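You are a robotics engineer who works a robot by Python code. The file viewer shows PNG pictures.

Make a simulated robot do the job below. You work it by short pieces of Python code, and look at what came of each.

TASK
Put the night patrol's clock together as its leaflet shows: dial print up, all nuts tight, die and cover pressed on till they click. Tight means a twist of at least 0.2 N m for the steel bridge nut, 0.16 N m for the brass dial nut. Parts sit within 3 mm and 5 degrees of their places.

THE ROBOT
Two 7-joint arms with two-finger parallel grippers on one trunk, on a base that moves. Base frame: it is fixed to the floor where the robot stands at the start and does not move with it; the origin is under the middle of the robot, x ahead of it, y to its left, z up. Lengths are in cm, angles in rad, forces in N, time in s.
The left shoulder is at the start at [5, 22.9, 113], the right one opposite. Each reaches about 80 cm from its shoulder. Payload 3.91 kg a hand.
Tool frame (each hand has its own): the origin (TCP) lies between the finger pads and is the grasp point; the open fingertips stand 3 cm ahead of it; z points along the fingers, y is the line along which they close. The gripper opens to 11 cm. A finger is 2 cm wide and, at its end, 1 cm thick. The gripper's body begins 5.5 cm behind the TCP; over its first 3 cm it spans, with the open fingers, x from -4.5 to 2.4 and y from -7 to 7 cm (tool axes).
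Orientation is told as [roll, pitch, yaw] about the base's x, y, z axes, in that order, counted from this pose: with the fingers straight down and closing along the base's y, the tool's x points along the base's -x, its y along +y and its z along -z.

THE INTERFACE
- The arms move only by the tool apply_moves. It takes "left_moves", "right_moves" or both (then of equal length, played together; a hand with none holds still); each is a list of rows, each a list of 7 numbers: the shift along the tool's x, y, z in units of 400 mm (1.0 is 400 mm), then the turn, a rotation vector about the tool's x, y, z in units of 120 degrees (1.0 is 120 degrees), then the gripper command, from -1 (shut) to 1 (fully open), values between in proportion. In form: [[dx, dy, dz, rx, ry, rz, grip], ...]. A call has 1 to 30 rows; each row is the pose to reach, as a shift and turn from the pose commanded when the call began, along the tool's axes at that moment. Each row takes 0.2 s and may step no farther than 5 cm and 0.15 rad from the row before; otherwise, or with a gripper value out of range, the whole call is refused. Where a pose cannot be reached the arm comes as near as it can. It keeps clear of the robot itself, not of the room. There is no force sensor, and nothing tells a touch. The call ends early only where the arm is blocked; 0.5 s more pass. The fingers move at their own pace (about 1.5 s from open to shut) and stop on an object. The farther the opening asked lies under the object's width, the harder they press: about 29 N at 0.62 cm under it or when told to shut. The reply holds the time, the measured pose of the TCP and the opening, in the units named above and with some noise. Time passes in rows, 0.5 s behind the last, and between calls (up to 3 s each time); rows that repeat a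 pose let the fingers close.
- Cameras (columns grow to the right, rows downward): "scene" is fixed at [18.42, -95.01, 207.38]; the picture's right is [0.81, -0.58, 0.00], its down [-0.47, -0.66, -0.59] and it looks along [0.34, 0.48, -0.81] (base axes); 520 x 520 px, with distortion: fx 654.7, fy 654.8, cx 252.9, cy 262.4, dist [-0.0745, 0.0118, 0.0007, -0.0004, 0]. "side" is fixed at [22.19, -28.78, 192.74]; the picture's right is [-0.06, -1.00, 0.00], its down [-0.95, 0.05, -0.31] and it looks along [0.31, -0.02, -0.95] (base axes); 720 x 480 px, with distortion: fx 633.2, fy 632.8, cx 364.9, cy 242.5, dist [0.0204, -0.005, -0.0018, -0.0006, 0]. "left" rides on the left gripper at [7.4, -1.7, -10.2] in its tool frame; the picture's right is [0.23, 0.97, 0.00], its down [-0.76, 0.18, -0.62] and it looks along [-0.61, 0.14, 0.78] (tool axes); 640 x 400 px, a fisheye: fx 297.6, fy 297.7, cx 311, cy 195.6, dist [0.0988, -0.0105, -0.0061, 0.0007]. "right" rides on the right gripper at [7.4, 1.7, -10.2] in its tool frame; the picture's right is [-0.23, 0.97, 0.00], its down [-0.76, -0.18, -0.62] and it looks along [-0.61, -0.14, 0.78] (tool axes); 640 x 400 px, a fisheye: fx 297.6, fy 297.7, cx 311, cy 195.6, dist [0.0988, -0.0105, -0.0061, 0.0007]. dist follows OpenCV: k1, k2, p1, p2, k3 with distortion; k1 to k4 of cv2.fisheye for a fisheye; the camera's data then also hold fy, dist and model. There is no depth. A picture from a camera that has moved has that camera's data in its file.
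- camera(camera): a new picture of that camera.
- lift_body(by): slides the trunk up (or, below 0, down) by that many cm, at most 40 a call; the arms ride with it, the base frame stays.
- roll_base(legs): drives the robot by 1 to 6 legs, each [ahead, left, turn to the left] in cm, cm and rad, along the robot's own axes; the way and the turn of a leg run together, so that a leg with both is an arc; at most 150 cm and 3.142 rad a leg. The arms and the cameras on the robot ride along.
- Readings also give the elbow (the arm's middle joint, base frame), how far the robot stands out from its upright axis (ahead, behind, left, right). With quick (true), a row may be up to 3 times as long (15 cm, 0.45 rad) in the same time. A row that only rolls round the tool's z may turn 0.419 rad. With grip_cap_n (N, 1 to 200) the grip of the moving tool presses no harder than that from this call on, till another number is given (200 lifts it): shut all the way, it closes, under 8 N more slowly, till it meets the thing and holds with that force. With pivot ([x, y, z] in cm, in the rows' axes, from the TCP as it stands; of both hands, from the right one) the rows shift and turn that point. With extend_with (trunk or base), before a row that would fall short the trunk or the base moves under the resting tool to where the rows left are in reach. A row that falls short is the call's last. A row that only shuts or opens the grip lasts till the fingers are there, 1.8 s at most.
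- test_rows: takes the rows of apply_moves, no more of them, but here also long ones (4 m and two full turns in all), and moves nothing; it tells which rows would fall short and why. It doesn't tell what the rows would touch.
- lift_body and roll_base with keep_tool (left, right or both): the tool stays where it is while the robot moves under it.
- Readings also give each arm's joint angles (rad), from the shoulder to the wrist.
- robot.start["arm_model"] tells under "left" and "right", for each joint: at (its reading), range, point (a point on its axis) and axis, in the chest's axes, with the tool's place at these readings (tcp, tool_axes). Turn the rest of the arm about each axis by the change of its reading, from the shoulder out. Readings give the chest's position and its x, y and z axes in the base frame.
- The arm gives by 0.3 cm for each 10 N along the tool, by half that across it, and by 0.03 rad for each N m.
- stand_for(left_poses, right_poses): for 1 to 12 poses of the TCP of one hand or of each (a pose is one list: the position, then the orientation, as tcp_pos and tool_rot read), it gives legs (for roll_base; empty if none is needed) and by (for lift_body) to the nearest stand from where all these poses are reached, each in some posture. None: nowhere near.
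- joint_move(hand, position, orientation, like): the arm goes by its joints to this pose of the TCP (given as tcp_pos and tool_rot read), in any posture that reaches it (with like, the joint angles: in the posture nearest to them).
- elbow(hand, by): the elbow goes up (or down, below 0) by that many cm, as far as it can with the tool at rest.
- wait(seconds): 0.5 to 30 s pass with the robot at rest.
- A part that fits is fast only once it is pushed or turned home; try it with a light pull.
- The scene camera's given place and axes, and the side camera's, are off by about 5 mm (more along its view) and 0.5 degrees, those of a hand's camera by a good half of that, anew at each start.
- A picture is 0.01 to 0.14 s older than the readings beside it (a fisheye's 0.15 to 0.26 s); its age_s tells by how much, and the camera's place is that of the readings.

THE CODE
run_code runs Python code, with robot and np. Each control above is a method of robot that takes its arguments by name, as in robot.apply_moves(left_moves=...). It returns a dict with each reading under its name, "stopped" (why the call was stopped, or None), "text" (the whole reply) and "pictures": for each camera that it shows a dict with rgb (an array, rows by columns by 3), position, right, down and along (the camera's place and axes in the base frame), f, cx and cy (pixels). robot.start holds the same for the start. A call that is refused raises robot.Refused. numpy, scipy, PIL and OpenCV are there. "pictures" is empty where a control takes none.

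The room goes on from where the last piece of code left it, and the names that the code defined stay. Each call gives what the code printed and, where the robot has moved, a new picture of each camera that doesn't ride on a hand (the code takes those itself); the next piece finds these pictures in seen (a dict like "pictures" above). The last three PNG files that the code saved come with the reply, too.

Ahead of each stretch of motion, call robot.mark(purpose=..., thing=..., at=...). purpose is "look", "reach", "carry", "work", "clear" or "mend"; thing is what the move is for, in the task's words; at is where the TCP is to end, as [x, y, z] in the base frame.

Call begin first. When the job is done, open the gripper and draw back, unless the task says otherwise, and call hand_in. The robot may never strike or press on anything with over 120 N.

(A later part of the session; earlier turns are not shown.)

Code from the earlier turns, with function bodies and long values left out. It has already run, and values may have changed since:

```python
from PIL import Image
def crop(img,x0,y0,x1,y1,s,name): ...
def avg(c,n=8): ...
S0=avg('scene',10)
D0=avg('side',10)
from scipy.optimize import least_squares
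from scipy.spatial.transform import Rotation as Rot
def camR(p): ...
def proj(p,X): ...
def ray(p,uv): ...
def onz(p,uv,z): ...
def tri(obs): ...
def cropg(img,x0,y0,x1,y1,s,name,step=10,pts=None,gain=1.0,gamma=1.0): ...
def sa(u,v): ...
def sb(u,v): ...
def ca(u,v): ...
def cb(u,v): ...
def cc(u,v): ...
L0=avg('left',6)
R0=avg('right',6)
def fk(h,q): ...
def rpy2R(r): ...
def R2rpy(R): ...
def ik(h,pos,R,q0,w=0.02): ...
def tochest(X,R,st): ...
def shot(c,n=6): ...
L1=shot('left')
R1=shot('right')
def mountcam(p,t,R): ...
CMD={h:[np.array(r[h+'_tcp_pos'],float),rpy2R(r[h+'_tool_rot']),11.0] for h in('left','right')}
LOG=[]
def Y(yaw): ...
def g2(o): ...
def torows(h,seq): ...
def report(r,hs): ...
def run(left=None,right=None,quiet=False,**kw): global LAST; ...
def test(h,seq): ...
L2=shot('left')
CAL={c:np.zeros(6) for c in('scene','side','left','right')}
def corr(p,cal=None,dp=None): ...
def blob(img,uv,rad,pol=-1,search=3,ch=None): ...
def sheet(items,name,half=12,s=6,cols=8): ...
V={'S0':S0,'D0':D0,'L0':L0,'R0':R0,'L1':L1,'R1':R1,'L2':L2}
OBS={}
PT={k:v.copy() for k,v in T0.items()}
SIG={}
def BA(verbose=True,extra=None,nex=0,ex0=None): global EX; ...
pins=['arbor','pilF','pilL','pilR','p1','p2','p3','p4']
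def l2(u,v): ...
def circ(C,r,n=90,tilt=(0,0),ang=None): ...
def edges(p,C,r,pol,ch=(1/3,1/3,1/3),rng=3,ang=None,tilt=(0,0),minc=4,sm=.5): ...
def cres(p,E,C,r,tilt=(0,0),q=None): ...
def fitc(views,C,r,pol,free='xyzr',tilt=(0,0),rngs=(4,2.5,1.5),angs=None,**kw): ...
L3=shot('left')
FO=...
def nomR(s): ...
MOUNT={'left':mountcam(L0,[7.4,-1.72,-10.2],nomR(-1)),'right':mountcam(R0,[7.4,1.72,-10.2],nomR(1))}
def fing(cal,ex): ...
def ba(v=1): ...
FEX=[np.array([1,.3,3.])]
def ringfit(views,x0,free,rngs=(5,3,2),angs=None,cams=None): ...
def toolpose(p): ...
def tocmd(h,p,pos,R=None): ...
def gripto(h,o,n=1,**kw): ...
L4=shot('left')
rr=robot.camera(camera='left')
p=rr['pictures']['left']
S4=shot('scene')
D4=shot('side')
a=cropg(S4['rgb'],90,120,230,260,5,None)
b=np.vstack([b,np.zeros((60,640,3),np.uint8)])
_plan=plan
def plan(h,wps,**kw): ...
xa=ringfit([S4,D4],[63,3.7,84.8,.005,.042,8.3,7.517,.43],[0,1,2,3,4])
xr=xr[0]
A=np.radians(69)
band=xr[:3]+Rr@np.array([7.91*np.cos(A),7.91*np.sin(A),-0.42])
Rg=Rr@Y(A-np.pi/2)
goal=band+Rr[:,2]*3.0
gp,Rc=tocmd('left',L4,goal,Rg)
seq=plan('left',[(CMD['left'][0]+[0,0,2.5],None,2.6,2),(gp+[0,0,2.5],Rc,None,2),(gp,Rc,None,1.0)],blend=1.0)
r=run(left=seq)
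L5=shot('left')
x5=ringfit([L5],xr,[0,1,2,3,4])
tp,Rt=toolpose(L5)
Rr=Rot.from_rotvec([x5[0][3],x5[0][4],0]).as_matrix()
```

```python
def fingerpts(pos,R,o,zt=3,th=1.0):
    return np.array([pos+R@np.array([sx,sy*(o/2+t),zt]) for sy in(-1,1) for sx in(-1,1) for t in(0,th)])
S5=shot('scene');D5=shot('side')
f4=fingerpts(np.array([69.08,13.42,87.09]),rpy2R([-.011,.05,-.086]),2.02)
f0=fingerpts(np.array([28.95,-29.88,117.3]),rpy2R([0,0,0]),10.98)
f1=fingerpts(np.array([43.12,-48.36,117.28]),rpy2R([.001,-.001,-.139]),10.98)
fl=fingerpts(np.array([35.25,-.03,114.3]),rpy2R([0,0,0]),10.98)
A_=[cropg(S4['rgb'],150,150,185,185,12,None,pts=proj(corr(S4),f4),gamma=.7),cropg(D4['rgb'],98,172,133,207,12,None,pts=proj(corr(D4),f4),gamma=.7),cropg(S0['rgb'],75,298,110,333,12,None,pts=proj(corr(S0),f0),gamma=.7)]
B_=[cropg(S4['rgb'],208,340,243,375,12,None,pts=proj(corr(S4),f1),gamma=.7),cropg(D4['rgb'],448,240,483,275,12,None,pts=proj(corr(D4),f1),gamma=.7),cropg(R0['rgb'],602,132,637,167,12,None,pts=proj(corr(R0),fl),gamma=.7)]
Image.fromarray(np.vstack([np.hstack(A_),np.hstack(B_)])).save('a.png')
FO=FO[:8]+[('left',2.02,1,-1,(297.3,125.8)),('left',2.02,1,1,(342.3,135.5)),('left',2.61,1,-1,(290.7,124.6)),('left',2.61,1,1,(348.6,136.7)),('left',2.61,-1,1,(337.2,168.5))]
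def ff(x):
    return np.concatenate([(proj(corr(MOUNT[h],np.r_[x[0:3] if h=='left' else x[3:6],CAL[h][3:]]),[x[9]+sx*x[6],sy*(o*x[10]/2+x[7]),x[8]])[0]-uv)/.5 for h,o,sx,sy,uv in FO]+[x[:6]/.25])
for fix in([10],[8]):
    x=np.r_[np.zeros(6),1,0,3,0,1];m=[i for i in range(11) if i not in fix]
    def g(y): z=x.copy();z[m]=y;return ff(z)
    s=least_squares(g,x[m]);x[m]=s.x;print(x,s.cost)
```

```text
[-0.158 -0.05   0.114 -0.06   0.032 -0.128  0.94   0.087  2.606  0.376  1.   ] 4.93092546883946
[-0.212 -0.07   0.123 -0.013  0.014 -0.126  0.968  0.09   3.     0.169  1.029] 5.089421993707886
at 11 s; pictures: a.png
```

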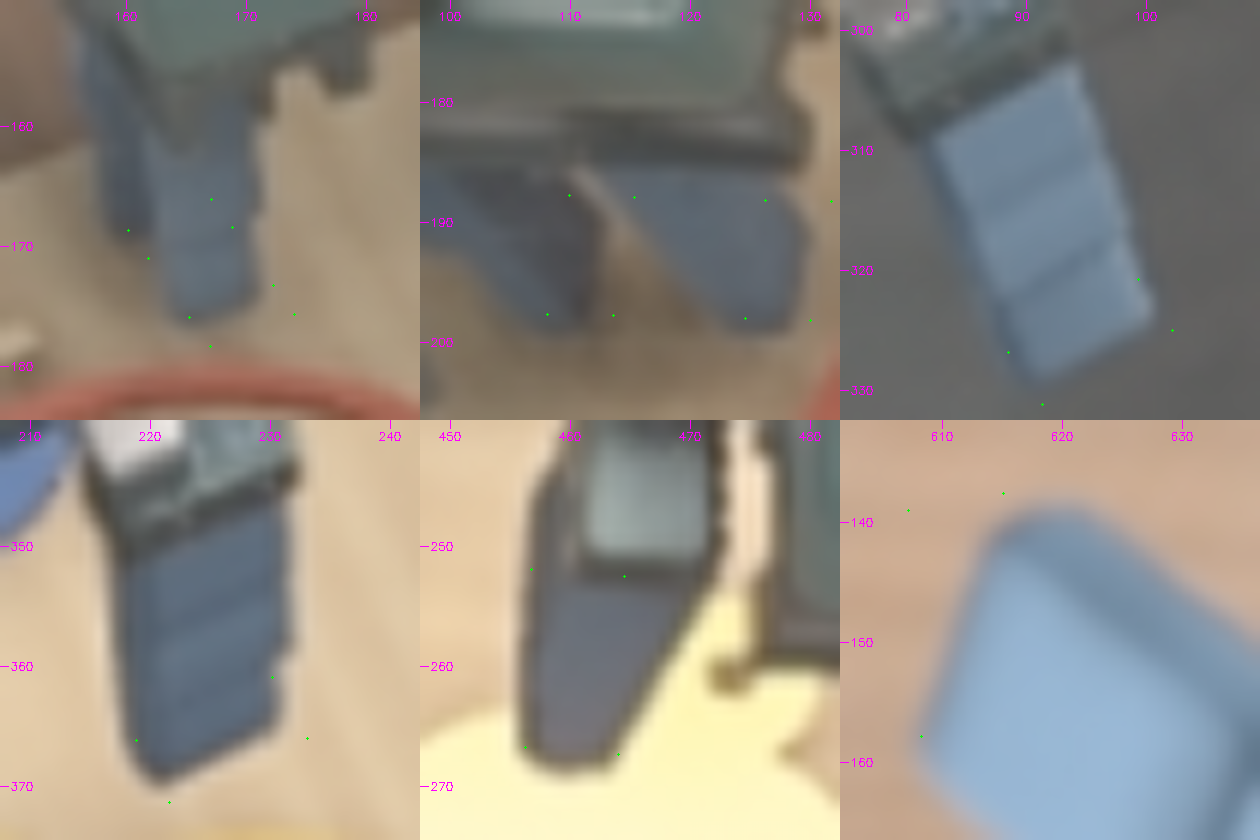

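```python
robot.mark(purpose='reach',thing='red gasket ring',at=(CMD['left'][0]-[0,0,.45]).tolist())
p=CMD['left'][0]+CMD['left'][1][:,2]*.45
r=run(left=[(p,CMD['left'][1],2.6),(p,CMD['left'][1],0.0)])
L6=shot('left');V['L6']=L6
x6=ringfit([L6],xr,[0,1,2,3,4]);print(x6)
tp,Rt=toolpose(L6);Rr=Rot.from_rotvec([x6[0][3],x6[0][4],0]).as_matrix();print('ring centre top in tool',Rt.T@(x6[0][:3]-tp),Rt.T@Rr[:,2],tp)
cropg(L6['rgb'],260,100,390,200,8,'a.png')
```

```text
rows 2
left t=11.8 tcp=[66.01 10.93 86.6 ] rot=[-0.01, 0.045, -0.365] d=[-0.011 -0.16  -0.118] dR=[ 0.004 -0.     0.002] open=0.66 q=[1.484, 1.101, -1.702, 1.796, -1.627, 1.41, -2.667] chest=[18.48, -14.77, 113.2]
(array([62.622,  3.731, 84.572, -0.002,  0.052,  8.3  ,  7.517,  0.43 ]), np.float64(0.2), 123)
ring centre top in tool [ 0.44  -7.96   2.056] [-0.004  0.008 -1.   ] [65.953 11.006 86.511]
at 12 s; pictures: scene, side, a.png
```

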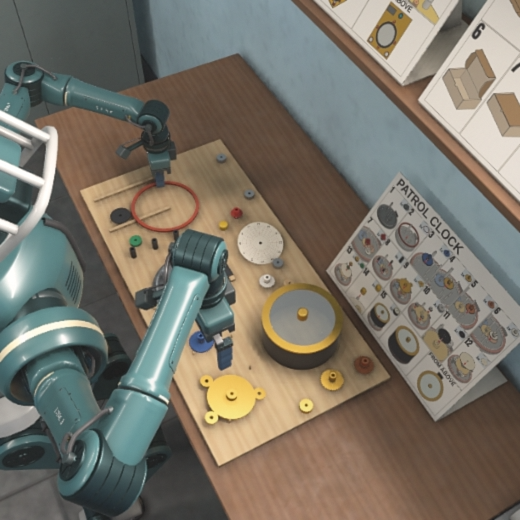

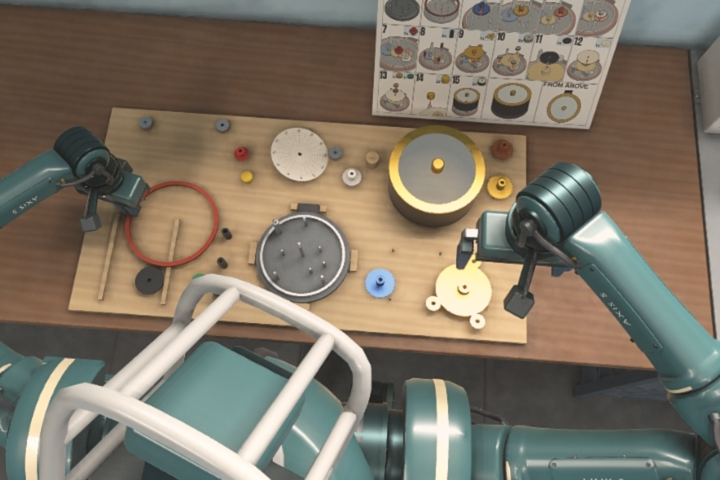

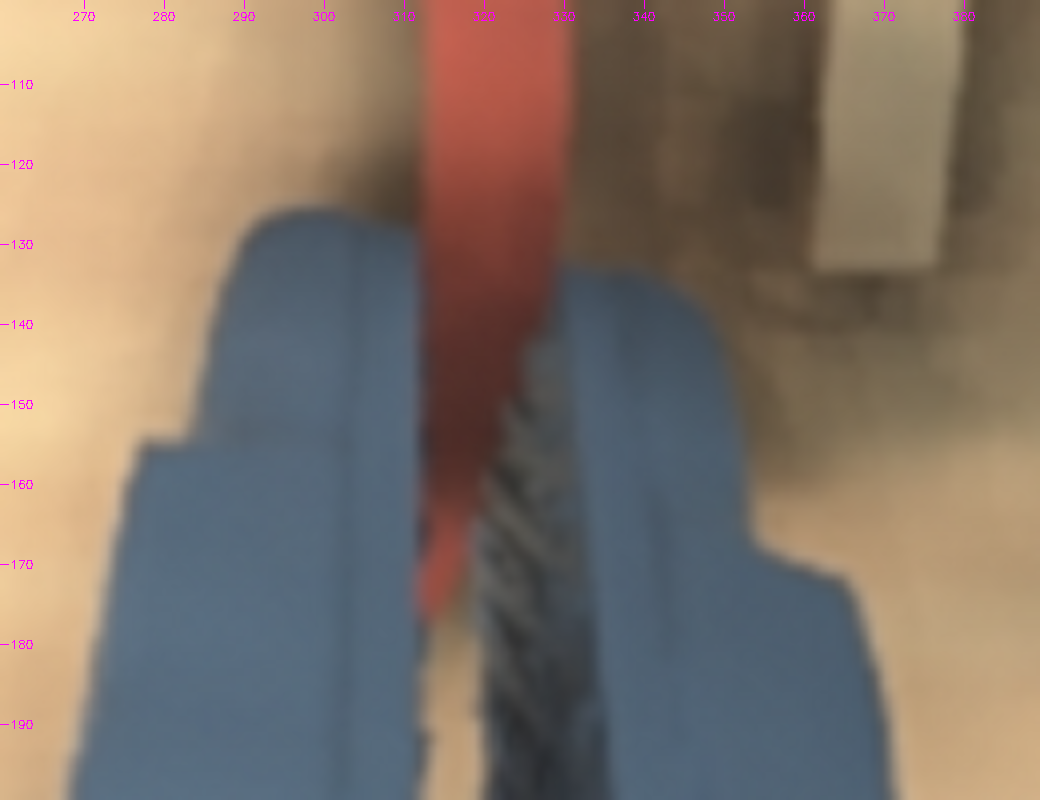

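```python
for k in ['L3']: pass
def settle(seq,n=1): return seq+[seq[-1]]*n
BC=np.array([54.75,-19.72,85.6])
A=np.radians(85);Rh=Y(A-np.pi/2)
hp=np.array([BC[0]+7.93*np.cos(A)+.3,BC[1]+7.93*np.sin(A),97.0])
p0=CMD['left'][0]
seq=plan('left',[(p0+[0,0,5],None,None,2.5),(np.r_[.7*p0[:2]+.3*hp[:2],97.8],Rh,None,4),(hp,Rh,None,4)],blend=4)
test('left',seq)
robot.mark(purpose='carry',thing='red gasket ring',at=hp.tolist())
r=run(left=settle(seq))
L7=shot('left');V['L7']=L7
cropg(L7['rgb'],0,0,640,300,2,'b.png',step=40)
```

```text
test 11 every row is in reach
rows 12
left t=14.5 tcp=[ 55.67 -11.86  97.25] rot=[0.003, 0.002, -0.087] d=[-0.071 -0.04   0.25 ] dR=[0.003 0.002 0.   ] open=0.66 q=[1.684, 0.564, -1.58, 2.054, -1.461, 1.576, -1.599] chest=[18.52, -14.67, 112.78]
at 15 s; pictures: scene, side, b.png
```

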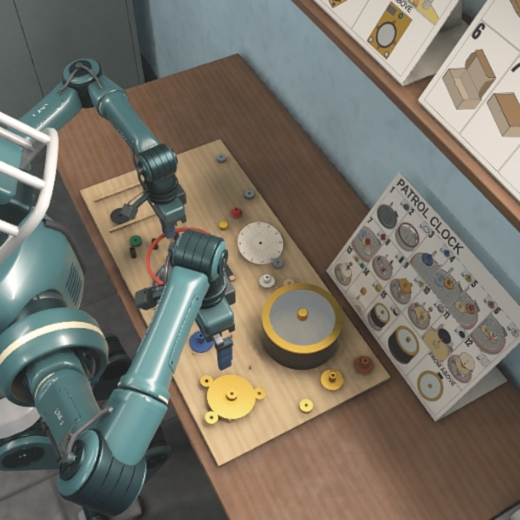

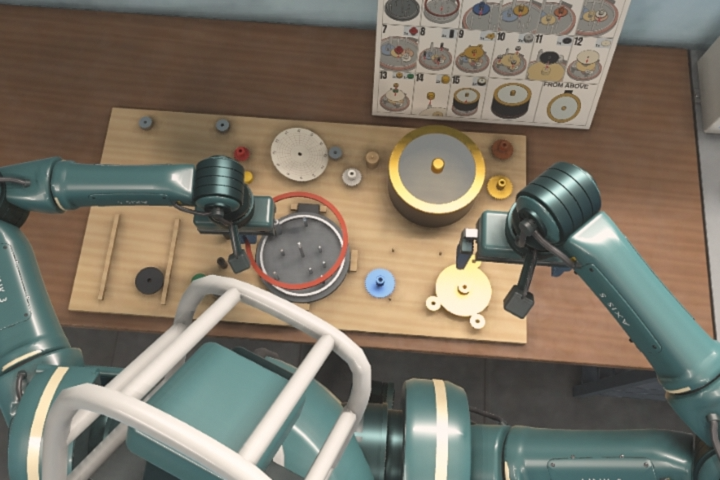

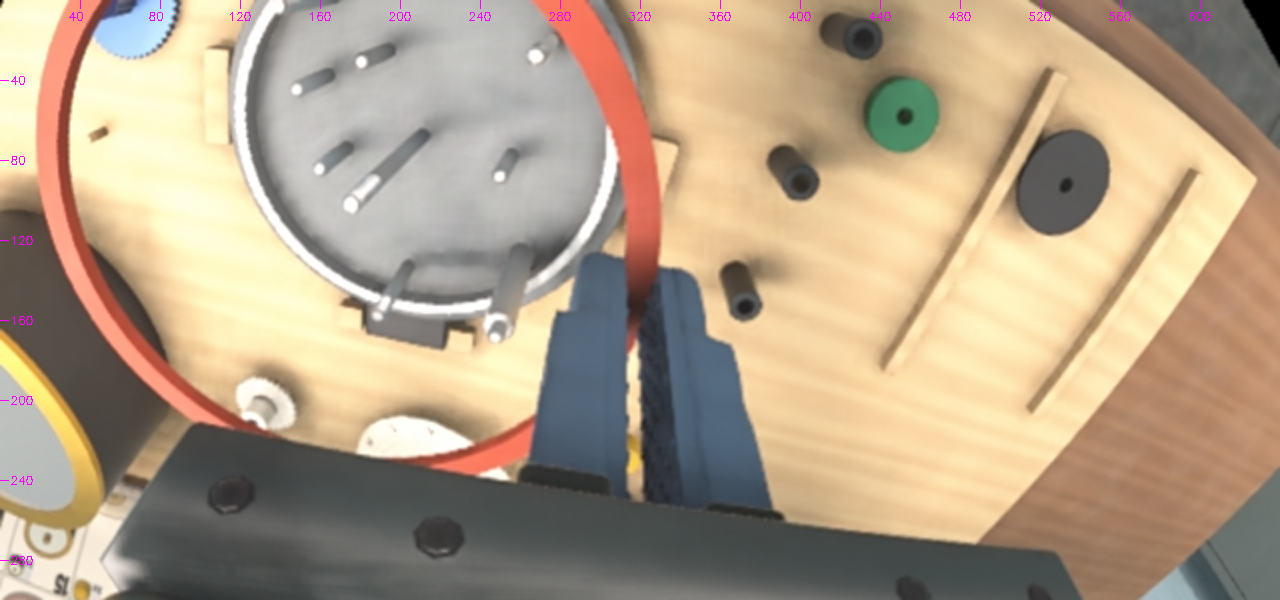

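```python
EQ=[['sp1','sp2','sp3'],['nut1','nut2','nut3'],['p1','p2','p3','p4'],['pilF','pilL','pilR']]
PSD={'L1':(.15,.001),'L2':(.2,.001),'L3':(.2,.003),'R1':(.15,.001)}
FPRI={'z':.2}
def BA(verbose=1):
    keys=[k for k in OBS if OBS[k] is not None];cnt={}
    for v,k in keys: cnt[k]=cnt.get(k,0)+1
    keys=[x for x in keys if cnt[x[1]]>=2];pk=sorted({k for v,k in keys});vs=sorted({v for v,k in keys});hv=[v for v in vs if V[v]['cam'] in('left','right')]
    cs=list(CAL);nex=3;x0=np.r_[np.concatenate([CAL[c] for c in cs]),np.concatenate([V[v].get('dp',np.zeros(6)) for v in hv]),np.concatenate([PT[k] for k in pk]),FEX[0]]
    byv={v:[k for vv,k in keys if vv==v] for v in vs};pi={k:i for i,k in enumerate(pk)}
    ob={v:np.array([OBS[v,k] for k in byv[v]]) for v in vs};sg={v:np.array([SIG.get((v,k),.3) for k in byv[v]])[:,None] for v in vs};ix={v:[pi[k] for k in byv[v]] for v in vs}
    def un(x): return dict(zip(cs,x[:24].reshape(4,6))),dict(zip(hv,x[24:24+6*len(hv)].reshape(-1,6))),x[24+6*len(hv):len(x)-nex].reshape(-1,3)
    def f(x,raw=False):
        cal,dp,X=un(x);res=[];ex=x[-3:]
        for v in vs:
            e=proj(corr(V[v],cal[V[v]['cam']],dp.get(v)),X[ix[v]])-ob[v];res.append(e if raw else (e/sg[v]).ravel())
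        if raw: return res
        res=np.concatenate(res);res=np.sign(res)*np.sqrt(8*(np.sqrt(1+res**2/4)-1))
        pr=[cal[c]/(np.array([.5,.5,.8,.009,.009,.009]) if c in('scene','side') else np.array([.3,.3,.45,.005,.005,.005])) for c in cs]
        pr+=[dp[v]/np.repeat(PSD.get(v,(.07,.0007)),3) for v in hv]
        for h in('left','right'):
            o=[a for a in FO if a[0]==h];pr.append(((proj(corr(MOUNT[h],cal[h]),[[a[2]*ex[0],a[3]*(a[1]/2+ex[1]),ex[2]] for a in o])-np.array([a[4] for a in o]))/.6).ravel())
        pr.append([(ex[2]-3)/FPRI['z']])
        for g in EQ:
            z=np.array([X[pi[k],2] for k in g if k in pi])
            if len(z)>1: pr.append((z-z.mean())/.02)
        return np.r_[res,np.concatenate(pr)]
    s=least_squares(f,x0,x_scale='jac',method='lm');cal,dp,X=un(s.x);FEX[0]=s.x[-3:].copy()
    sd=np.sqrt(np.diag(np.linalg.inv(s.jac.T@s.jac)));sc,_,sX=un(sd)
    for c in cs: CAL[c]=cal[c].copy()
    for v in hv: V[v]['dp']=dp[v].copy()
    for k in pk: PT[k]=X[pi[k]].copy()
    if verbose:
        for c in cs: print(c,cal[c][:3],cal[c][3:]*1e3,'sd',sc[c][:3],sc[c][3:]*1e3)
        for v,e in zip(vs,f(s.x,True)): print(v,'rms',np.sqrt((e**2).mean()).round(2),dp[v][:3] if v in dp else '',[(k,x.round(1).tolist()) for k,x in zip(byv[v],e) if np.hypot(*x)>.9])
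        if verbose>1:
            for k in pk: print(k,PT[k],sX[pi[k]],cnt[k])
        print('finger',FEX[0],sd[-3:],'cost',s.cost)
BRIGHT={'p1':.22,'p2':.22,'p3':.22,'p4':.22,'arbor':.27,'pilF':.25,'pilL':.25,'pilR':.25}
def detect(p,k,sr=4):
    q=corr(p);uv=proj(q,PT[k])[0];d=np.linalg.norm(PT[k]-q['position']);rad=max(1.6,BRIGHT.get(k,.3)*p['f']/d)
    return blob(p['rgb'],uv,rad,1 if k in BRIGHT else -1,sr),uv
def addview(vn,p,ks,sr=4,name='a.png',show=True):
    V[vn]=p;it=[]
    for k in ks:
        c,uv=detect(p,k,sr)
        if c is None: continue
        OBS[vn,k]=c;it.append((vn+' '+k,p['rgb'],c,uv))
    if show: sheet(it,name,cols=min(8,len(it)))
addview('L7',L7,['p1','p2','p3','p4','arbor','pilL','sp1','sp2','sp3','green','black'])
OBS['L2','black']=blob(L2['rgb'],(541,110),3,-1,3)
BA(2)
```

```text
scene [-0.146  0.073  0.551] [ 5.829 -1.701  2.274] sd [0.324 0.335 0.34 ] [2.349 2.226 2.017]
side [-0.211  0.176  0.343] [ 2.021 -4.432 -2.854] sd [0.291 0.313 0.224] [2.919 2.641 1.554]
left [-0.224  0.101  0.552] [ 1.347 -0.463 -1.17 ] sd [0.032 0.1   0.133] [2.335 1.959 1.51 ]
right [0.033 0.163 0.296] [-2.204 -3.652 -0.884] sd [0.036 0.101 0.13 ] [2.277 1.873 1.536]
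D0 rms 0.1  []
L0 rms 0.09 [-0.024  0.017 -0.016] []
L1 rms 0.12 [ 0.169 -0.274 -0.072] []
L2 rms 0.15 [-0.124 -0.108  0.142] []
L3 rms 0.01 [-0.015 -0.027  0.022] []
L7 rms 0.13 [0.022 0.034 0.006] []
R0 rms 0.24 [-0.001  0.029  0.021] []
R1 rms 0.12 [-0.061 -0.051 -0.032] []
S0 rms 0.08  []
arbor [ 55.069 -19.843  91.563] [0.088 0.065 0.21 ] 2
black [52.245  7.16  84.352] [0.086 0.088 0.201] 6
blue [ 49.456 -33.211  86.039] [0.079 0.067 0.192] 7
bnut [ 58.32  -58.009  84.401] [0.117 0.116 0.225] 5
brA [ 52.364 -50.214  83.844] [0.101 0.098 0.221] 4
brB [ 44.978 -42.125  84.834] [0.086 0.08  0.207] 5
brC [ 41.353 -49.355  85.046] [0.092 0.094 0.25 ] 3
bridge [ 47.388 -47.728  85.588] [0.093 0.09  0.211] 5
copper [ 73.768 -57.97   86.064] [0.161 0.126 0.271] 2
cornerFL [87.553 15.922 83.181] [0.233 0.21  0.364] 2
cornerFR [ 76.726 -63.076  83.44 ] [0.176 0.14  0.287] 2
cornerNR [ 37.393 -57.71   83.126] [0.106 0.116 0.265] 2
dial [ 74.747 -19.955  84.892] [0.136 0.085 0.231] 4
green [51.515 -1.538 84.133] [0.08  0.073 0.199] 8
nut1 [83.323  9.124 84.429] [0.161 0.138 0.229] 2
nut2 [81.889 -5.422 84.429] [0.152 0.108 0.229] 4
nut3 [ 74.917 -26.535  84.428] [0.133 0.084 0.229] 3
p1 [ 55.55  -16.377  86.911] [0.079 0.058 0.189] 6
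p2 [ 55.757 -23.013  86.914] [0.081 0.062 0.188] 6
p3 [ 52.904 -23.619  86.915] [0.076 0.061 0.188] 6
p4 [ 51.911 -21.185  86.916] [0.074 0.058 0.188] 6
pilL [ 51.152 -15.257  88.466] [0.075 0.055 0.224] 2
red [75.48  -9.11  86.075] [0.13  0.098 0.236] 3
sp1 [59.901 -6.416 86.187] [0.092 0.067 0.194] 6
sp2 [54.479 -5.678 86.185] [0.08  0.064 0.194] 6
sp3 [49.011 -4.941 86.19 ] [0.073 0.063 0.193] 6
white [ 69.698 -29.382  86.112] [0.125 0.08  0.231] 3
yellow [ 66.275 -56.586  86.073] [0.14  0.116 0.247] 3
finger [0.94 0.09 2.88] [0.011 0.017 0.154] cost 26.99216620811674
at 15 s; pictures: a.png
```

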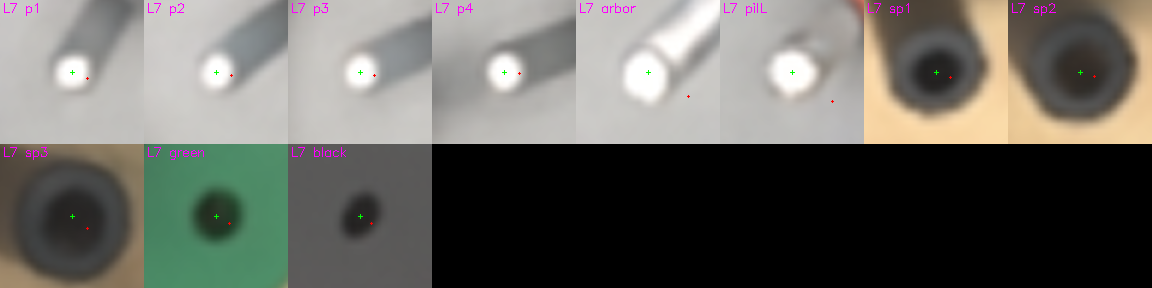

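```python
vs=[L2,L1,R1,D0,L7];C0=[55.05,-19.85,85.15]
xo=fitc(vs,C0,7.5,-1);xi=fitc(vs,C0,7.03,1);print(xo[:3],xi[:3])
print('plate',fitc([L2,L1,R1,D0,S0],[55.05,-19.85,84.1],8.4,1,ch=(1,0,-1))[:3])
for vv in(L2,L7,D0,R1,S0): print(fitc([vv],xo[0][:3],7.48,-1,free='xyr')[:3],fitc([vv],xo[0][:3],7.05,1,free='xyr')[:3])
print(ringfit([L1,D0,S0,R1,L0,L2],[68.2,5.4,84.3,-.01,.05,8.3,7.52,.43],list(range(8))))
tp,Rt=toolpose(L7);print(tp,R2rpy(Rt))
x7=ringfit([L7],np.r_[tp+Rt@[0,-7.93,2.45],0,0,8.3,7.517,.43],[0,1,2,3,4],rngs=(6,4,2,1.5));print(x7)
Rr=Rot.from_rotvec([x7[0][3],x7[0][4],0]).as_matrix();print('in tool',Rt.T@(x7[0][:3]-tp),Rt.T@Rr[:,2])
x=x7[0];pts=np.vstack([proj(corr(L7),circ(x[:3],rr_,60,x[3:5])) for rr_ in x[5:7]]+[proj(corr(L7),circ(xo[0][:3],rr_,60)) for rr_ in(7.48,7.05)])
cropg(L7['rgb'],0,0,350,250,4,'a.png',step=20,pts=pts)
```

```text
(array([ 55.057, -19.845,  85.218,   7.512,   0.   ,   0.   ]), np.float64(0.1), [79, 78, 66, 89, 52]) (array([ 55.051, -19.823,  85.193,   7.041,   0.   ,   0.   ]), np.float64(0.1), [80, 85, 85, 88, 55])
plate (array([ 55.067, -19.83 ,  84.086,   8.448,   0.   ,   0.   ]), np.float64(0.27), [65, 64, 77, 81, 77])
(array([ 55.054, -19.835,  85.218,   7.509,   0.   ,   0.   ]), np.float64(0.18), [79]) (array([ 55.041, -19.812,  85.218,   7.034,   0.   ,   0.   ]), np.float64(0.11), [80])
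(array([ 55.07 , -19.853,  85.218,   7.504,   0.   ,   0.   ]), np.float64(0.11), [52]) (array([ 55.049, -19.821,  85.218,   7.035,   0.   ,   0.   ]), np.float64(0.1), [55])
(array([ 55.049, -19.844,  85.218,   7.502,   0.   ,   0.   ]), np.float64(0.09), [89]) (array([ 55.054, -19.829,  85.218,   7.047,   0.   ,   0.   ]), np.float64(0.1), [88])
(array([ 55.037, -19.868,  85.218,   7.492,   0.   ,   0.   ]), np.float64(0.09), [65]) (array([ 55.034, -19.861,  85.218,   7.019,   0.   ,   0.   ]), np.float64(0.1), [85])
(array([ 55.039, -19.868,  85.218,   7.49 ,   0.   ,   0.   ]), np.float64(0.09), [76]) (array([ 55.046, -19.855,  85.218,   7.035,   0.   ,   0.   ]), np.float64(0.09), [85])
(array([68.375,  5.444, 84.273, -0.012,  0.051,  8.316,  7.532,  0.431]), np.float64(0.1), 1227)
[ 55.615 -11.886  97.133] [ 0.003  0.001 -0.088]
(array([ 54.861, -19.716,  94.602,  -0.002,   0.006,   8.3  ,   7.517,   0.43 ]), np.float64(0.2), 110)
in tool [ 0.062 -7.874  2.504] [-0.005  0.006 -1.   ]
at 15 s; pictures: a.png
```

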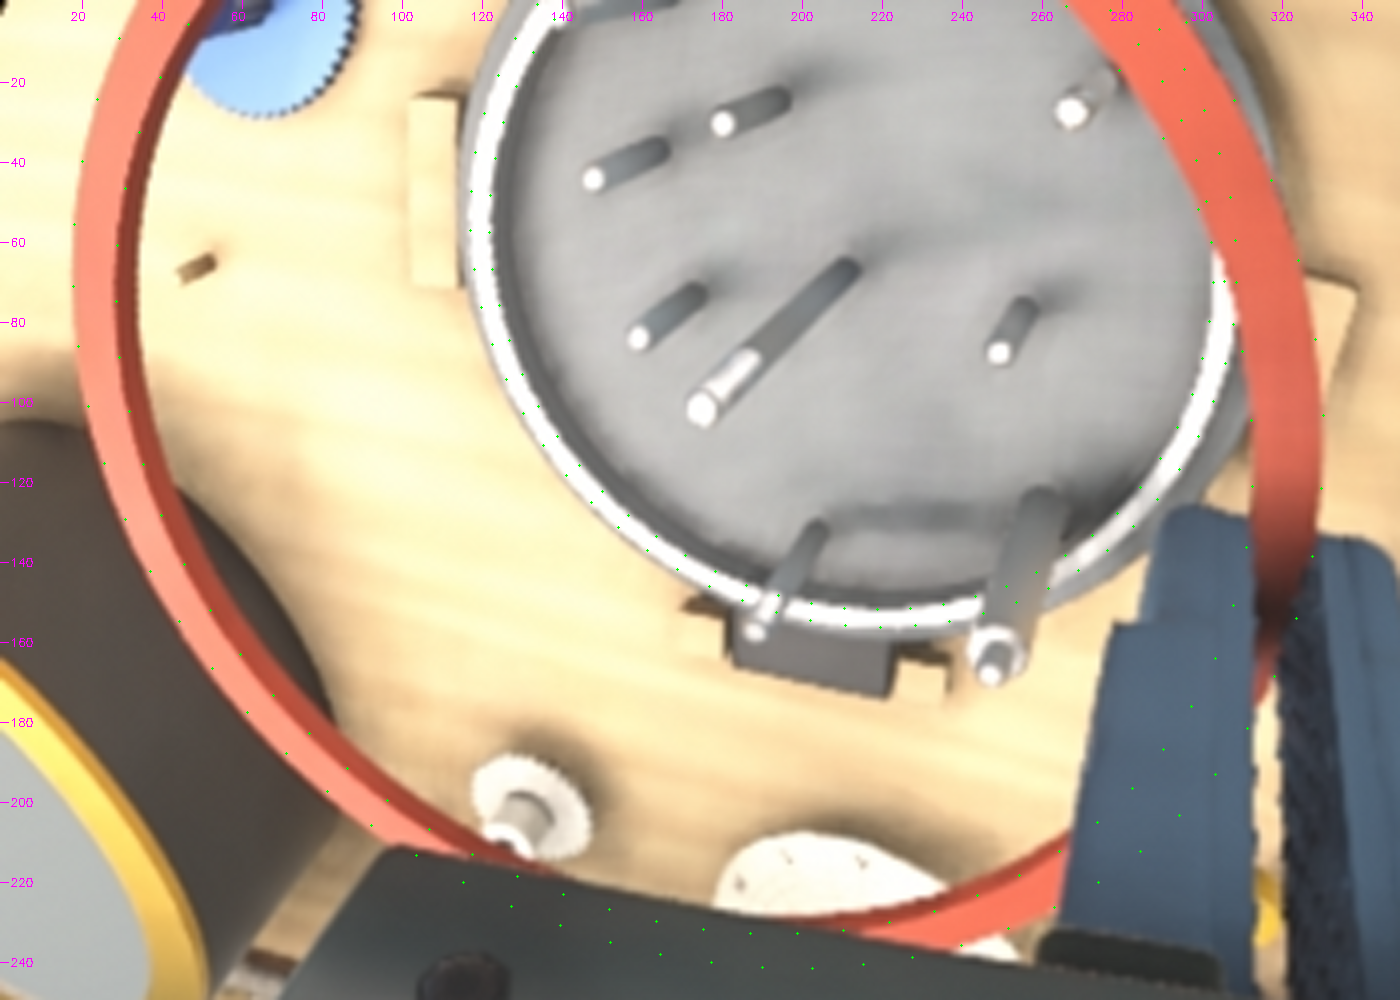

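```python
S7=shot('scene',4);D7=shot('side',4)
xb=ringfit([L7,D7],np.r_[x7[0][:5],8.316,7.532,.43],[0,1,2,3,4],rngs=(3,2,1.5));print(xb)
Rr=Rot.from_rotvec([xb[0][3],xb[0][4],0]).as_matrix();ct=Rt.T@(xb[0][:3]-tp);nt=Rt.T@Rr[:,2];print(ct,nt)
BC=np.array([55.052,-19.835,85.21]);ZP=84.09
def align(a,b):
    v=np.cross(a,b);s=np.linalg.norm(v);return np.eye(3) if s<1e-9 else Rot.from_rotvec(v/s*np.arctan2(s,a@b)).as_matrix()
u=np.array([np.cos(A),np.sin(A),0]);th=.06;nd=np.array([0,0,np.cos(th)])-u*np.sin(th)
Rd=align(Rt@nt,nd)@Rt
Cb=np.array([BC[0],BC[1],85.33-7.55*th])+u*.03;Ctop=Cb+nd*.43
goal=Ctop-Rd@ct;print(goal)
gp,Rc=tocmd('left',L7,goal+[0,0,1.3],Rd)
robot.mark(purpose='carry',thing='red gasket ring',at=(gp-[0,0,1.3]).tolist())
r=run(left=settle(plan('left',[(gp,Rc,None,2.5)],acc=1.2)))
L8=shot('left');addview('L8',L8,['p1','p2','p3','p4','sp1','sp2','sp3','green','black'])
cropg(L8['rgb'],0,0,640,300,2,'b.png',step=40)
```

```text
(array([ 54.861, -19.733,  94.58 ,  -0.001,   0.004,   8.316,   7.532,   0.43 ]), np.float64(0.1), 308)
[ 0.061 -7.891  2.527] [-0.003  0.004 -1.   ]
[ 55.783 -12.153  88.334]
rows 7
left t=16.1 tcp=[ 55.98 -12.09  89.44] rot=[0.056, -0.004, -0.091] d=[ 0.071 -0.003 -0.062] dR=[-0.005  0.    -0.003] open=0.58 q=[1.571, 0.51, -1.721, 2.021, -1.642, 1.491, -1.574] chest=[18.52, -14.67, 112.8]
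at 16 s; pictures: scene, side, a.png, b.png
```

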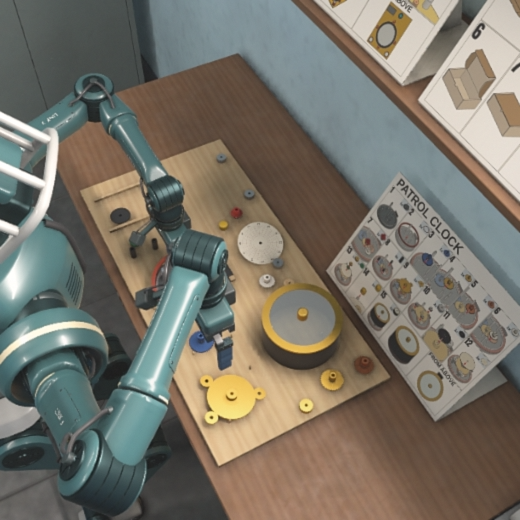

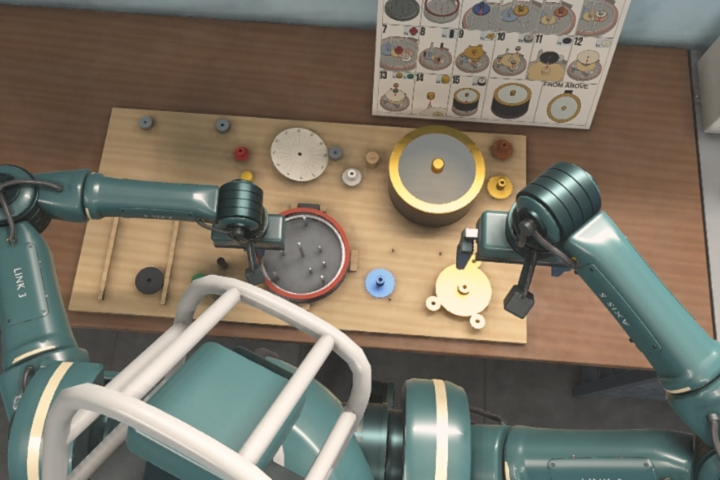

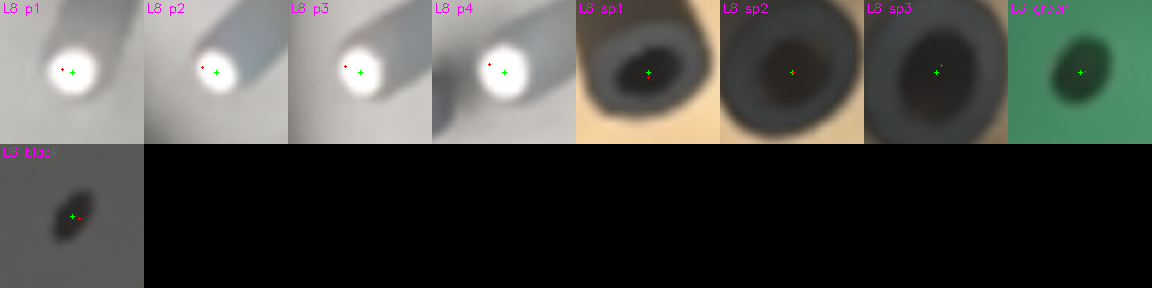

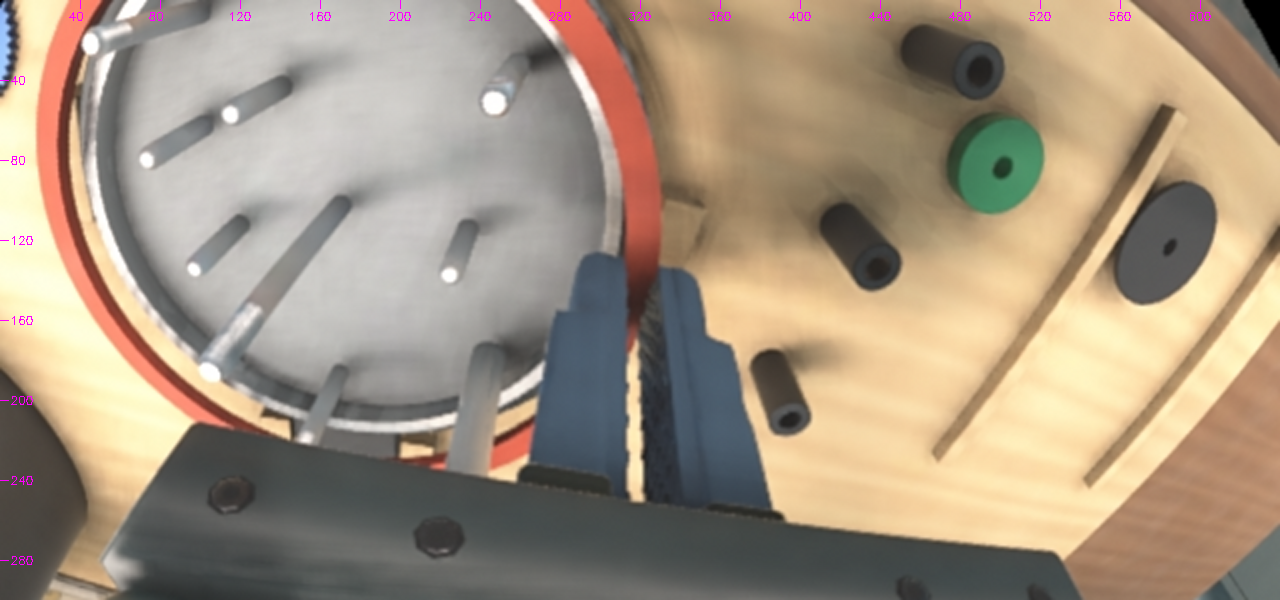

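```python
OBS['L8','arbor']=blob(L8['rgb'],(104.5,186),5,1,2);OBS['L8','pilL']=blob(L8['rgb'],(246.5,50.5),6,1,2);OBS['L8','pilR']=blob(L8['rgb'],(45.5,21),4.5,1,2)
for k in('sp2','sp3','sp1'): SIG['L8',k]=.6
BA(1)
for k in pins: print(k,PT[k])
D8=shot('side');vs=[L2,L1,R1,D0,L7,L8]
xo=fitc(vs,BC,7.5,-1);xi=fitc(vs,BC,7.03,1);print(xo[:3],xi[:3]);BC=(xo[0][:3]+xi[0][:3])/2
for vv in(L8,D8): print(fitc([vv],BC,7.48,-1,free='xy',rngs=(2,1.5))[:3],fitc([vv],BC,7.04,1,free='xy',rngs=(2,1.5))[:3])
tp,Rt=toolpose(L8);n=Rt@nt;x0=np.r_[tp+Rt@ct,-n[1],n[0],8.316,7.532,.43];print('pred',x0,tp,CMD['left'][0])
for vv in([L8],[D8],[L8,D8]): print(ringfit(vv,x0,[0,1] if len(vv)==1 else [0,1,2,3,4],rngs=(2.5,1.5)))
```

```text
scene [-0.121  0.104  0.41 ] [ 5.543 -1.851  2.758] sd [0.32  0.334 0.327] [2.298 2.155 1.985]
side [-0.204  0.184  0.258] [ 1.665 -4.326 -2.614] sd [0.29  0.311 0.217] [2.844 2.591 1.54 ]
left [-0.231  0.096  0.542] [ 2.083 -0.957 -1.361] sd [0.029 0.099 0.132] [2.066 1.782 1.486]
right [0.031 0.166 0.292] [-2.059 -3.79  -0.781] sd [0.034 0.1   0.129] [2.115 1.727 1.518]
D0 rms 0.1  []
L0 rms 0.1 [-0.036  0.035 -0.026] []
L1 rms 0.12 [ 0.19  -0.271 -0.092] []
L2 rms 0.15 [-0.091 -0.09   0.104] []
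L3 rms 0.0 [0.02  0.001 0.014] []
L7 rms 0.15 [ 0.055  0.049 -0.025] []
L8 rms 0.11 [-0.035 -0.035  0.059] []
R0 rms 0.23 [-0.002  0.031  0.013] []
R1 rms 0.12 [-0.041 -0.07  -0.035] []
S0 rms 0.09  []
finger [0.94  0.09  2.871] [0.011 0.017 0.154] cost 30.8662006074062
arbor [ 55.077 -19.797  91.618]
pilF [ 60.668 -20.385  88.332]
pilL [ 51.193 -15.244  88.403]
pilR [ 50.003 -23.256  88.4  ]
p1 [ 55.594 -16.359  86.866]
p2 [ 55.809 -23.     86.87 ]
p3 [ 52.951 -23.607  86.87 ]
p4 [ 51.956 -21.172  86.871]
(array([ 55.11 , -19.83 ,  85.142,   7.523,   0.   ,   0.   ]), np.float64(0.1), [79, 78, 65, 89, 52, 33]) (array([ 55.093, -19.804,  85.154,   7.051,   0.   ,   0.   ]), np.float64(0.1), [80, 85, 85, 88, 55, 56])
(array([ 55.116, -19.809,  85.148,   7.48 ,   0.   ,   0.   ]), np.float64(0.2), [35]) (array([ 55.1  , -19.817,  85.148,   7.04 ,   0.   ,   0.   ]), np.float64(0.21), [57])
(array([ 55.192, -19.817,  85.148,   7.48 ,   0.   ,   0.   ]), np.float64(0.27), [77]) (array([ 55.118, -19.821,  85.148,   7.04 ,   0.   ,   0.   ]), np.float64(0.1), [71])
pred [ 55.141 -19.858  86.519   0.05   -0.007   8.316   7.532   0.43 ] [ 55.867 -12.151  89.476] [ 55.909 -12.087  89.502]
(array([ 55.156, -19.865,  86.519,   0.05 ,  -0.007,   8.316,   7.532,   0.43 ]), np.float64(0.21), 119)
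(array([ 55.051, -19.862,  86.519,   0.05 ,  -0.007,   8.316,   7.532,   0.43 ]), np.float64(0.2), 182)
(array([ 55.063, -19.88 ,  86.552,   0.055,  -0.019,   8.316,   7.532,   0.43 ]), np.float64(0.19), 298)
at 16 s; pictures: none, as the robot has not moved
```

```python
p0=CMD['left'][0].copy();d=np.array([-.02,.05,-1.22])
r=run(left=settle(plan('left',[(p0+[d[0],d[1],-.45],None,None,.6),(p0+d,None,None,.4)],blend=.2)))
L9=shot('left');addview('L9',L9,['p1','p2','p3','p4','sp1','sp2','sp3','green','black','arbor','pilL'],show=False)
def pnp(p,ks=None,obs=None,prior=(.15,.002),v=False):
    vn=[k for k,x in V.items() if x is p]
    if obs is None: obs={k:c for (a,k),c in OBS.items() if a in vn and c is not None and (ks is None or k in ks)}
    X=np.array([PT[k] for k in obs]);U=np.array(list(obs.values()))
    def f(d):
        e=((proj(corr(p,dp=d),X)-U)/.3).ravel();return np.r_[np.sign(e)*np.sqrt(8*(np.sqrt(1+e**2/4)-1)),d/np.repeat(prior,3)]
    s=least_squares(f,p.get('dp',np.zeros(6)),x_scale=[.1]*3+[.001]*3);p['dp']=s.x
    e=proj(corr(p),X)-U;print('pnp dp',s.x[:3],s.x[3:]*1e3,'rms',np.sqrt((e**2).mean()).round(2),[(k,x.round(1).tolist()) for k,x in zip(obs,e) if np.hypot(*x)>.8 or v])
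pnp(L9)
tp,Rt=toolpose(L9);n=Rt@nt;x0=np.r_[tp+Rt@ct,-n[1],n[0],8.316,7.532,.43];print('pred',x0,tp)
print(ringfit([L9],x0,[0,1,2,3,4],rngs=(2.5,1.5)))
cropg(L9['rgb'],0,0,350,250,4,'a.png',step=20)
D9=shot('side');cropg(D9['rgb'],240,195,370,315,8,'b.png')
```

```text
rows 5
left t=17.2 tcp=[ 55.9  -12.04  88.25] rot=[0.055, -0.004, -0.09] d=[ 0.011 -0.003 -0.032] dR=[-0.006  0.    -0.002] open=0.58 q=[1.552, 0.51, -1.737, 2.018, -1.669, 1.475, -1.573] chest=[18.52, -14.68, 112.8]
pnp dp [ 0.048 -0.039  0.138] [-1.18  -0.311 -0.775] rms 0.15 []
pred [ 55.074 -19.789  85.523   0.05   -0.008   8.316   7.532   0.43 ] [ 55.795 -12.08   88.475]
(array([ 55.129, -19.768,  85.473,   0.035,  -0.002,   8.316,   7.532,   0.43 ]), np.float64(0.18), 78)
at 17 s; pictures: scene, side, a.png, b.png
```

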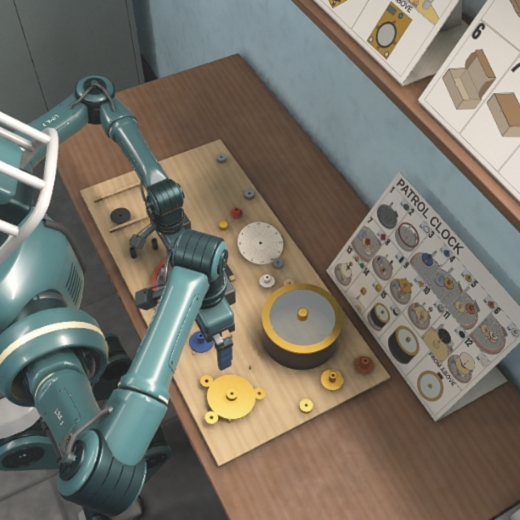

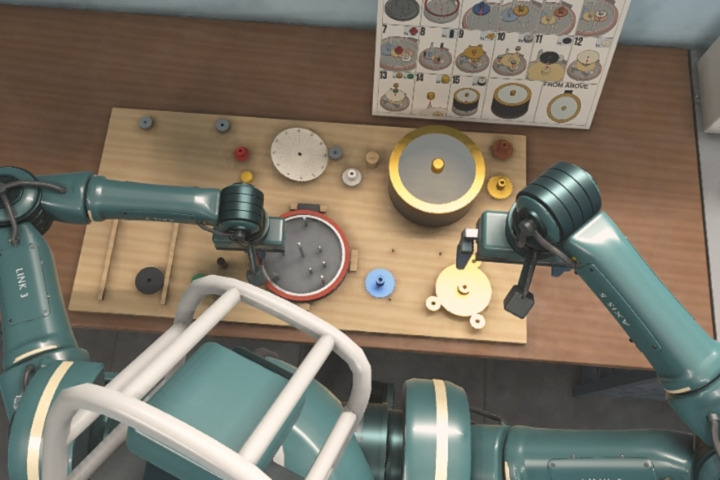

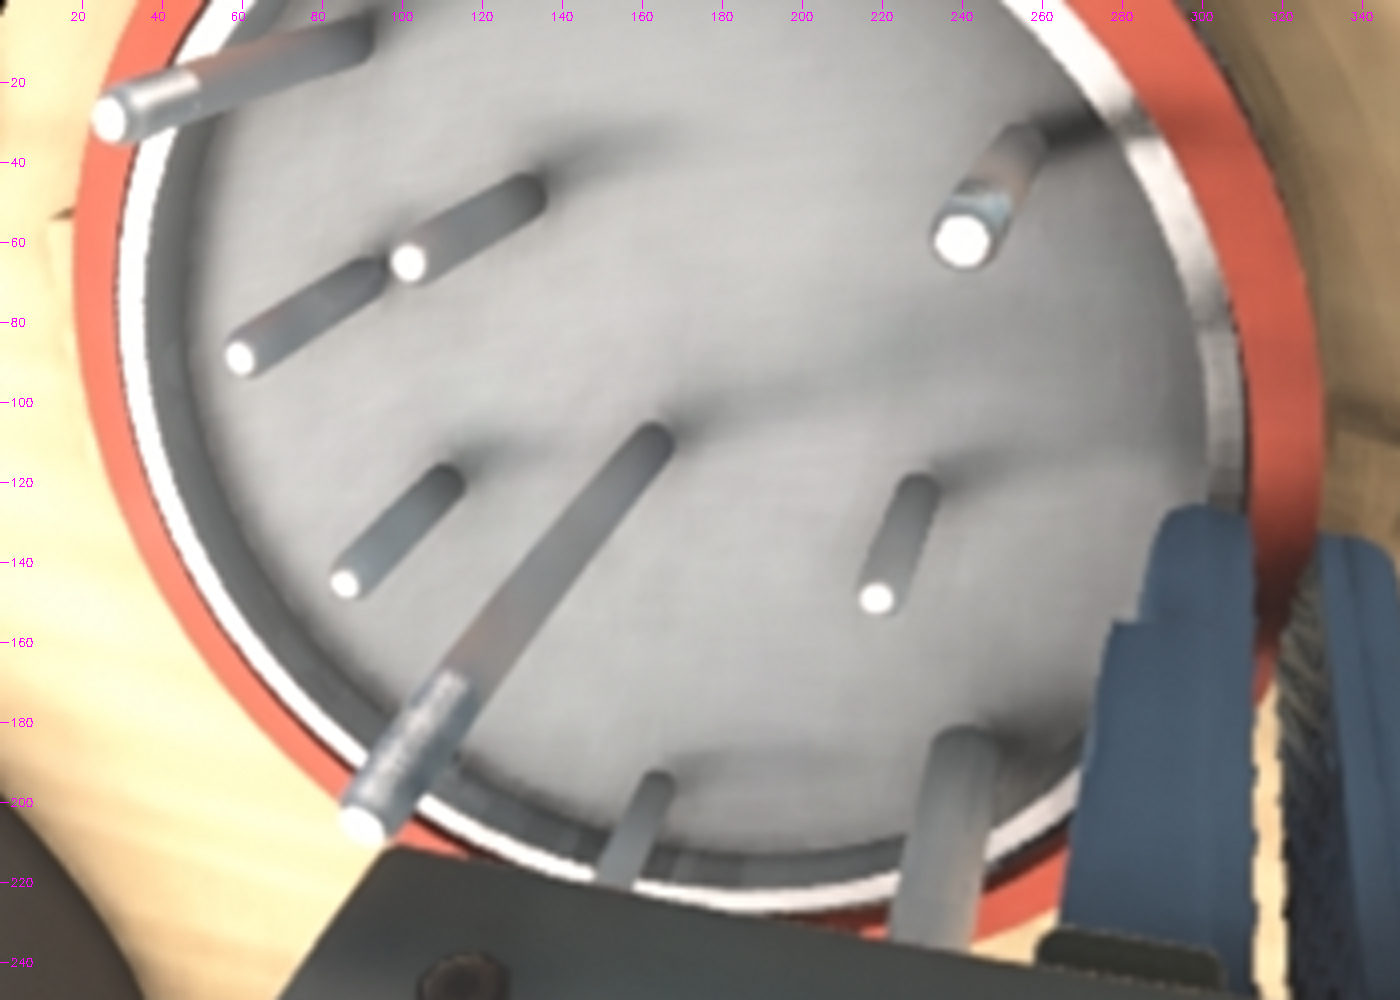

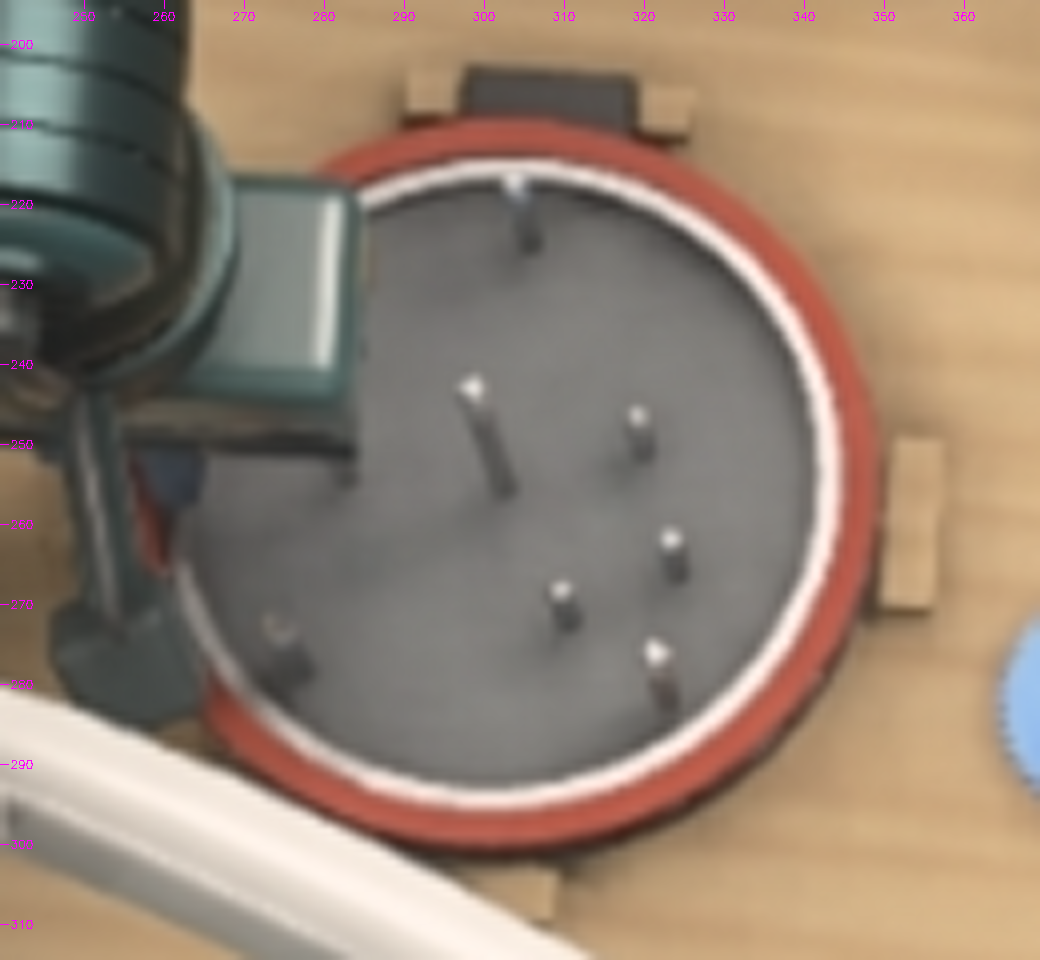

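```python
def fkw(h,r):
    p,R,_=fk(h,r[h+'_joint angles']);Rz=Rot.from_euler('z',-.1391).as_matrix();return Rz@p+np.array([18.52,-14.73,113.0]),Rz@R
for h,cp,cR,rr in LOG: print(cp,'read',np.array(rr[h+'_tcp_pos'])-cp,'fk',fkw(h,rr)[0]-cp,Rot.from_matrix(fkw(h,rr)[1]@cR.T).as_rotvec(),rr['chest position'])
for k in('L2','L3','L4','L5','L6','L7','L8','L9'): print(k,toolpose(V[k])[0])
p0=CMD['left'][0].copy()
robot.mark(purpose='clear',thing='red gasket ring',at=[58,4,100])
r=run(left=[(p0,CMD['left'][1],1.7)])
L10=shot('left')
cropg(L10['rgb'],0,0,350,250,4,'a.png',step=20)
```

```text
[ 52.5 -16.   99.5] read [ 0.17  0.01 -0.21] fk [ 0.175  0.029 -0.273] [-0.     0.001 -0.003] [18.51, -14.77, 113.19]
[68.849 13.54  93.   ] read [-0.089 -0.15  -0.03 ] fk [ 0.027 -0.065 -0.034] [-0.005  0.002 -0.001] [18.57, -14.79, 113.0]
[69.037 13.552 87.146] read [ 0.083 -0.162 -0.086] fk [ 0.032 -0.046 -0.093] [-0.001  0.006 -0.001] [18.56, -14.79, 113.0]
[66.042 11.089 87.168] read [ 0.128  0.061 -0.028] fk [ 0.06  -0.02  -0.205] [ 0.003 -0.001  0.002] [18.49, -14.76, 113.2]
[66.021 11.09  86.718] read [-0.011 -0.16  -0.118] fk [ 0.065 -0.105 -0.283] [ 0.003 -0.002  0.002] [18.48, -14.77, 113.2]
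[ 55.741 -11.82   97.   ] read [-0.071 -0.04   0.25 ] fk [0.032 0.074 0.312] [0.004 0.001 0.001] [18.52, -14.67, 112.78]
[ 55.909 -12.087  89.502] read [ 0.071 -0.003 -0.062] fk [0.046 0.002 0.067] [-0.006 -0.001 -0.   ] [18.52, -14.67, 112.8]
[ 55.889 -12.037  88.282] read [ 0.011 -0.003 -0.032] fk [0.052 0.027 0.208] [-0.006 -0.002 -0.   ] [18.52, -14.68, 112.8]
L2 [ 52.569 -16.034  99.494]
L3 [68.775 13.366 92.989]
L4 [69.041 13.492 87.118]
L5 [66.053 11.084 87.234]
L6 [65.953 11.006 86.511]
L7 [ 55.647 -11.87   97.101]
L8 [ 55.867 -12.151  89.476]
L9 [ 55.795 -12.08   88.475]
rows 1
left t=17.8 tcp=[ 55.92 -12.06  88.26] rot=[0.059, 0.001, -0.09] d=[ 0.031 -0.023 -0.022] dR=[-0.001  0.005 -0.002] open=1.7 q=[1.552, 0.504, -1.735, 2.011, -1.66, 1.48, -1.58] chest=[18.51, -14.68, 112.8]
at 18 s; pictures: scene, side, a.png
```

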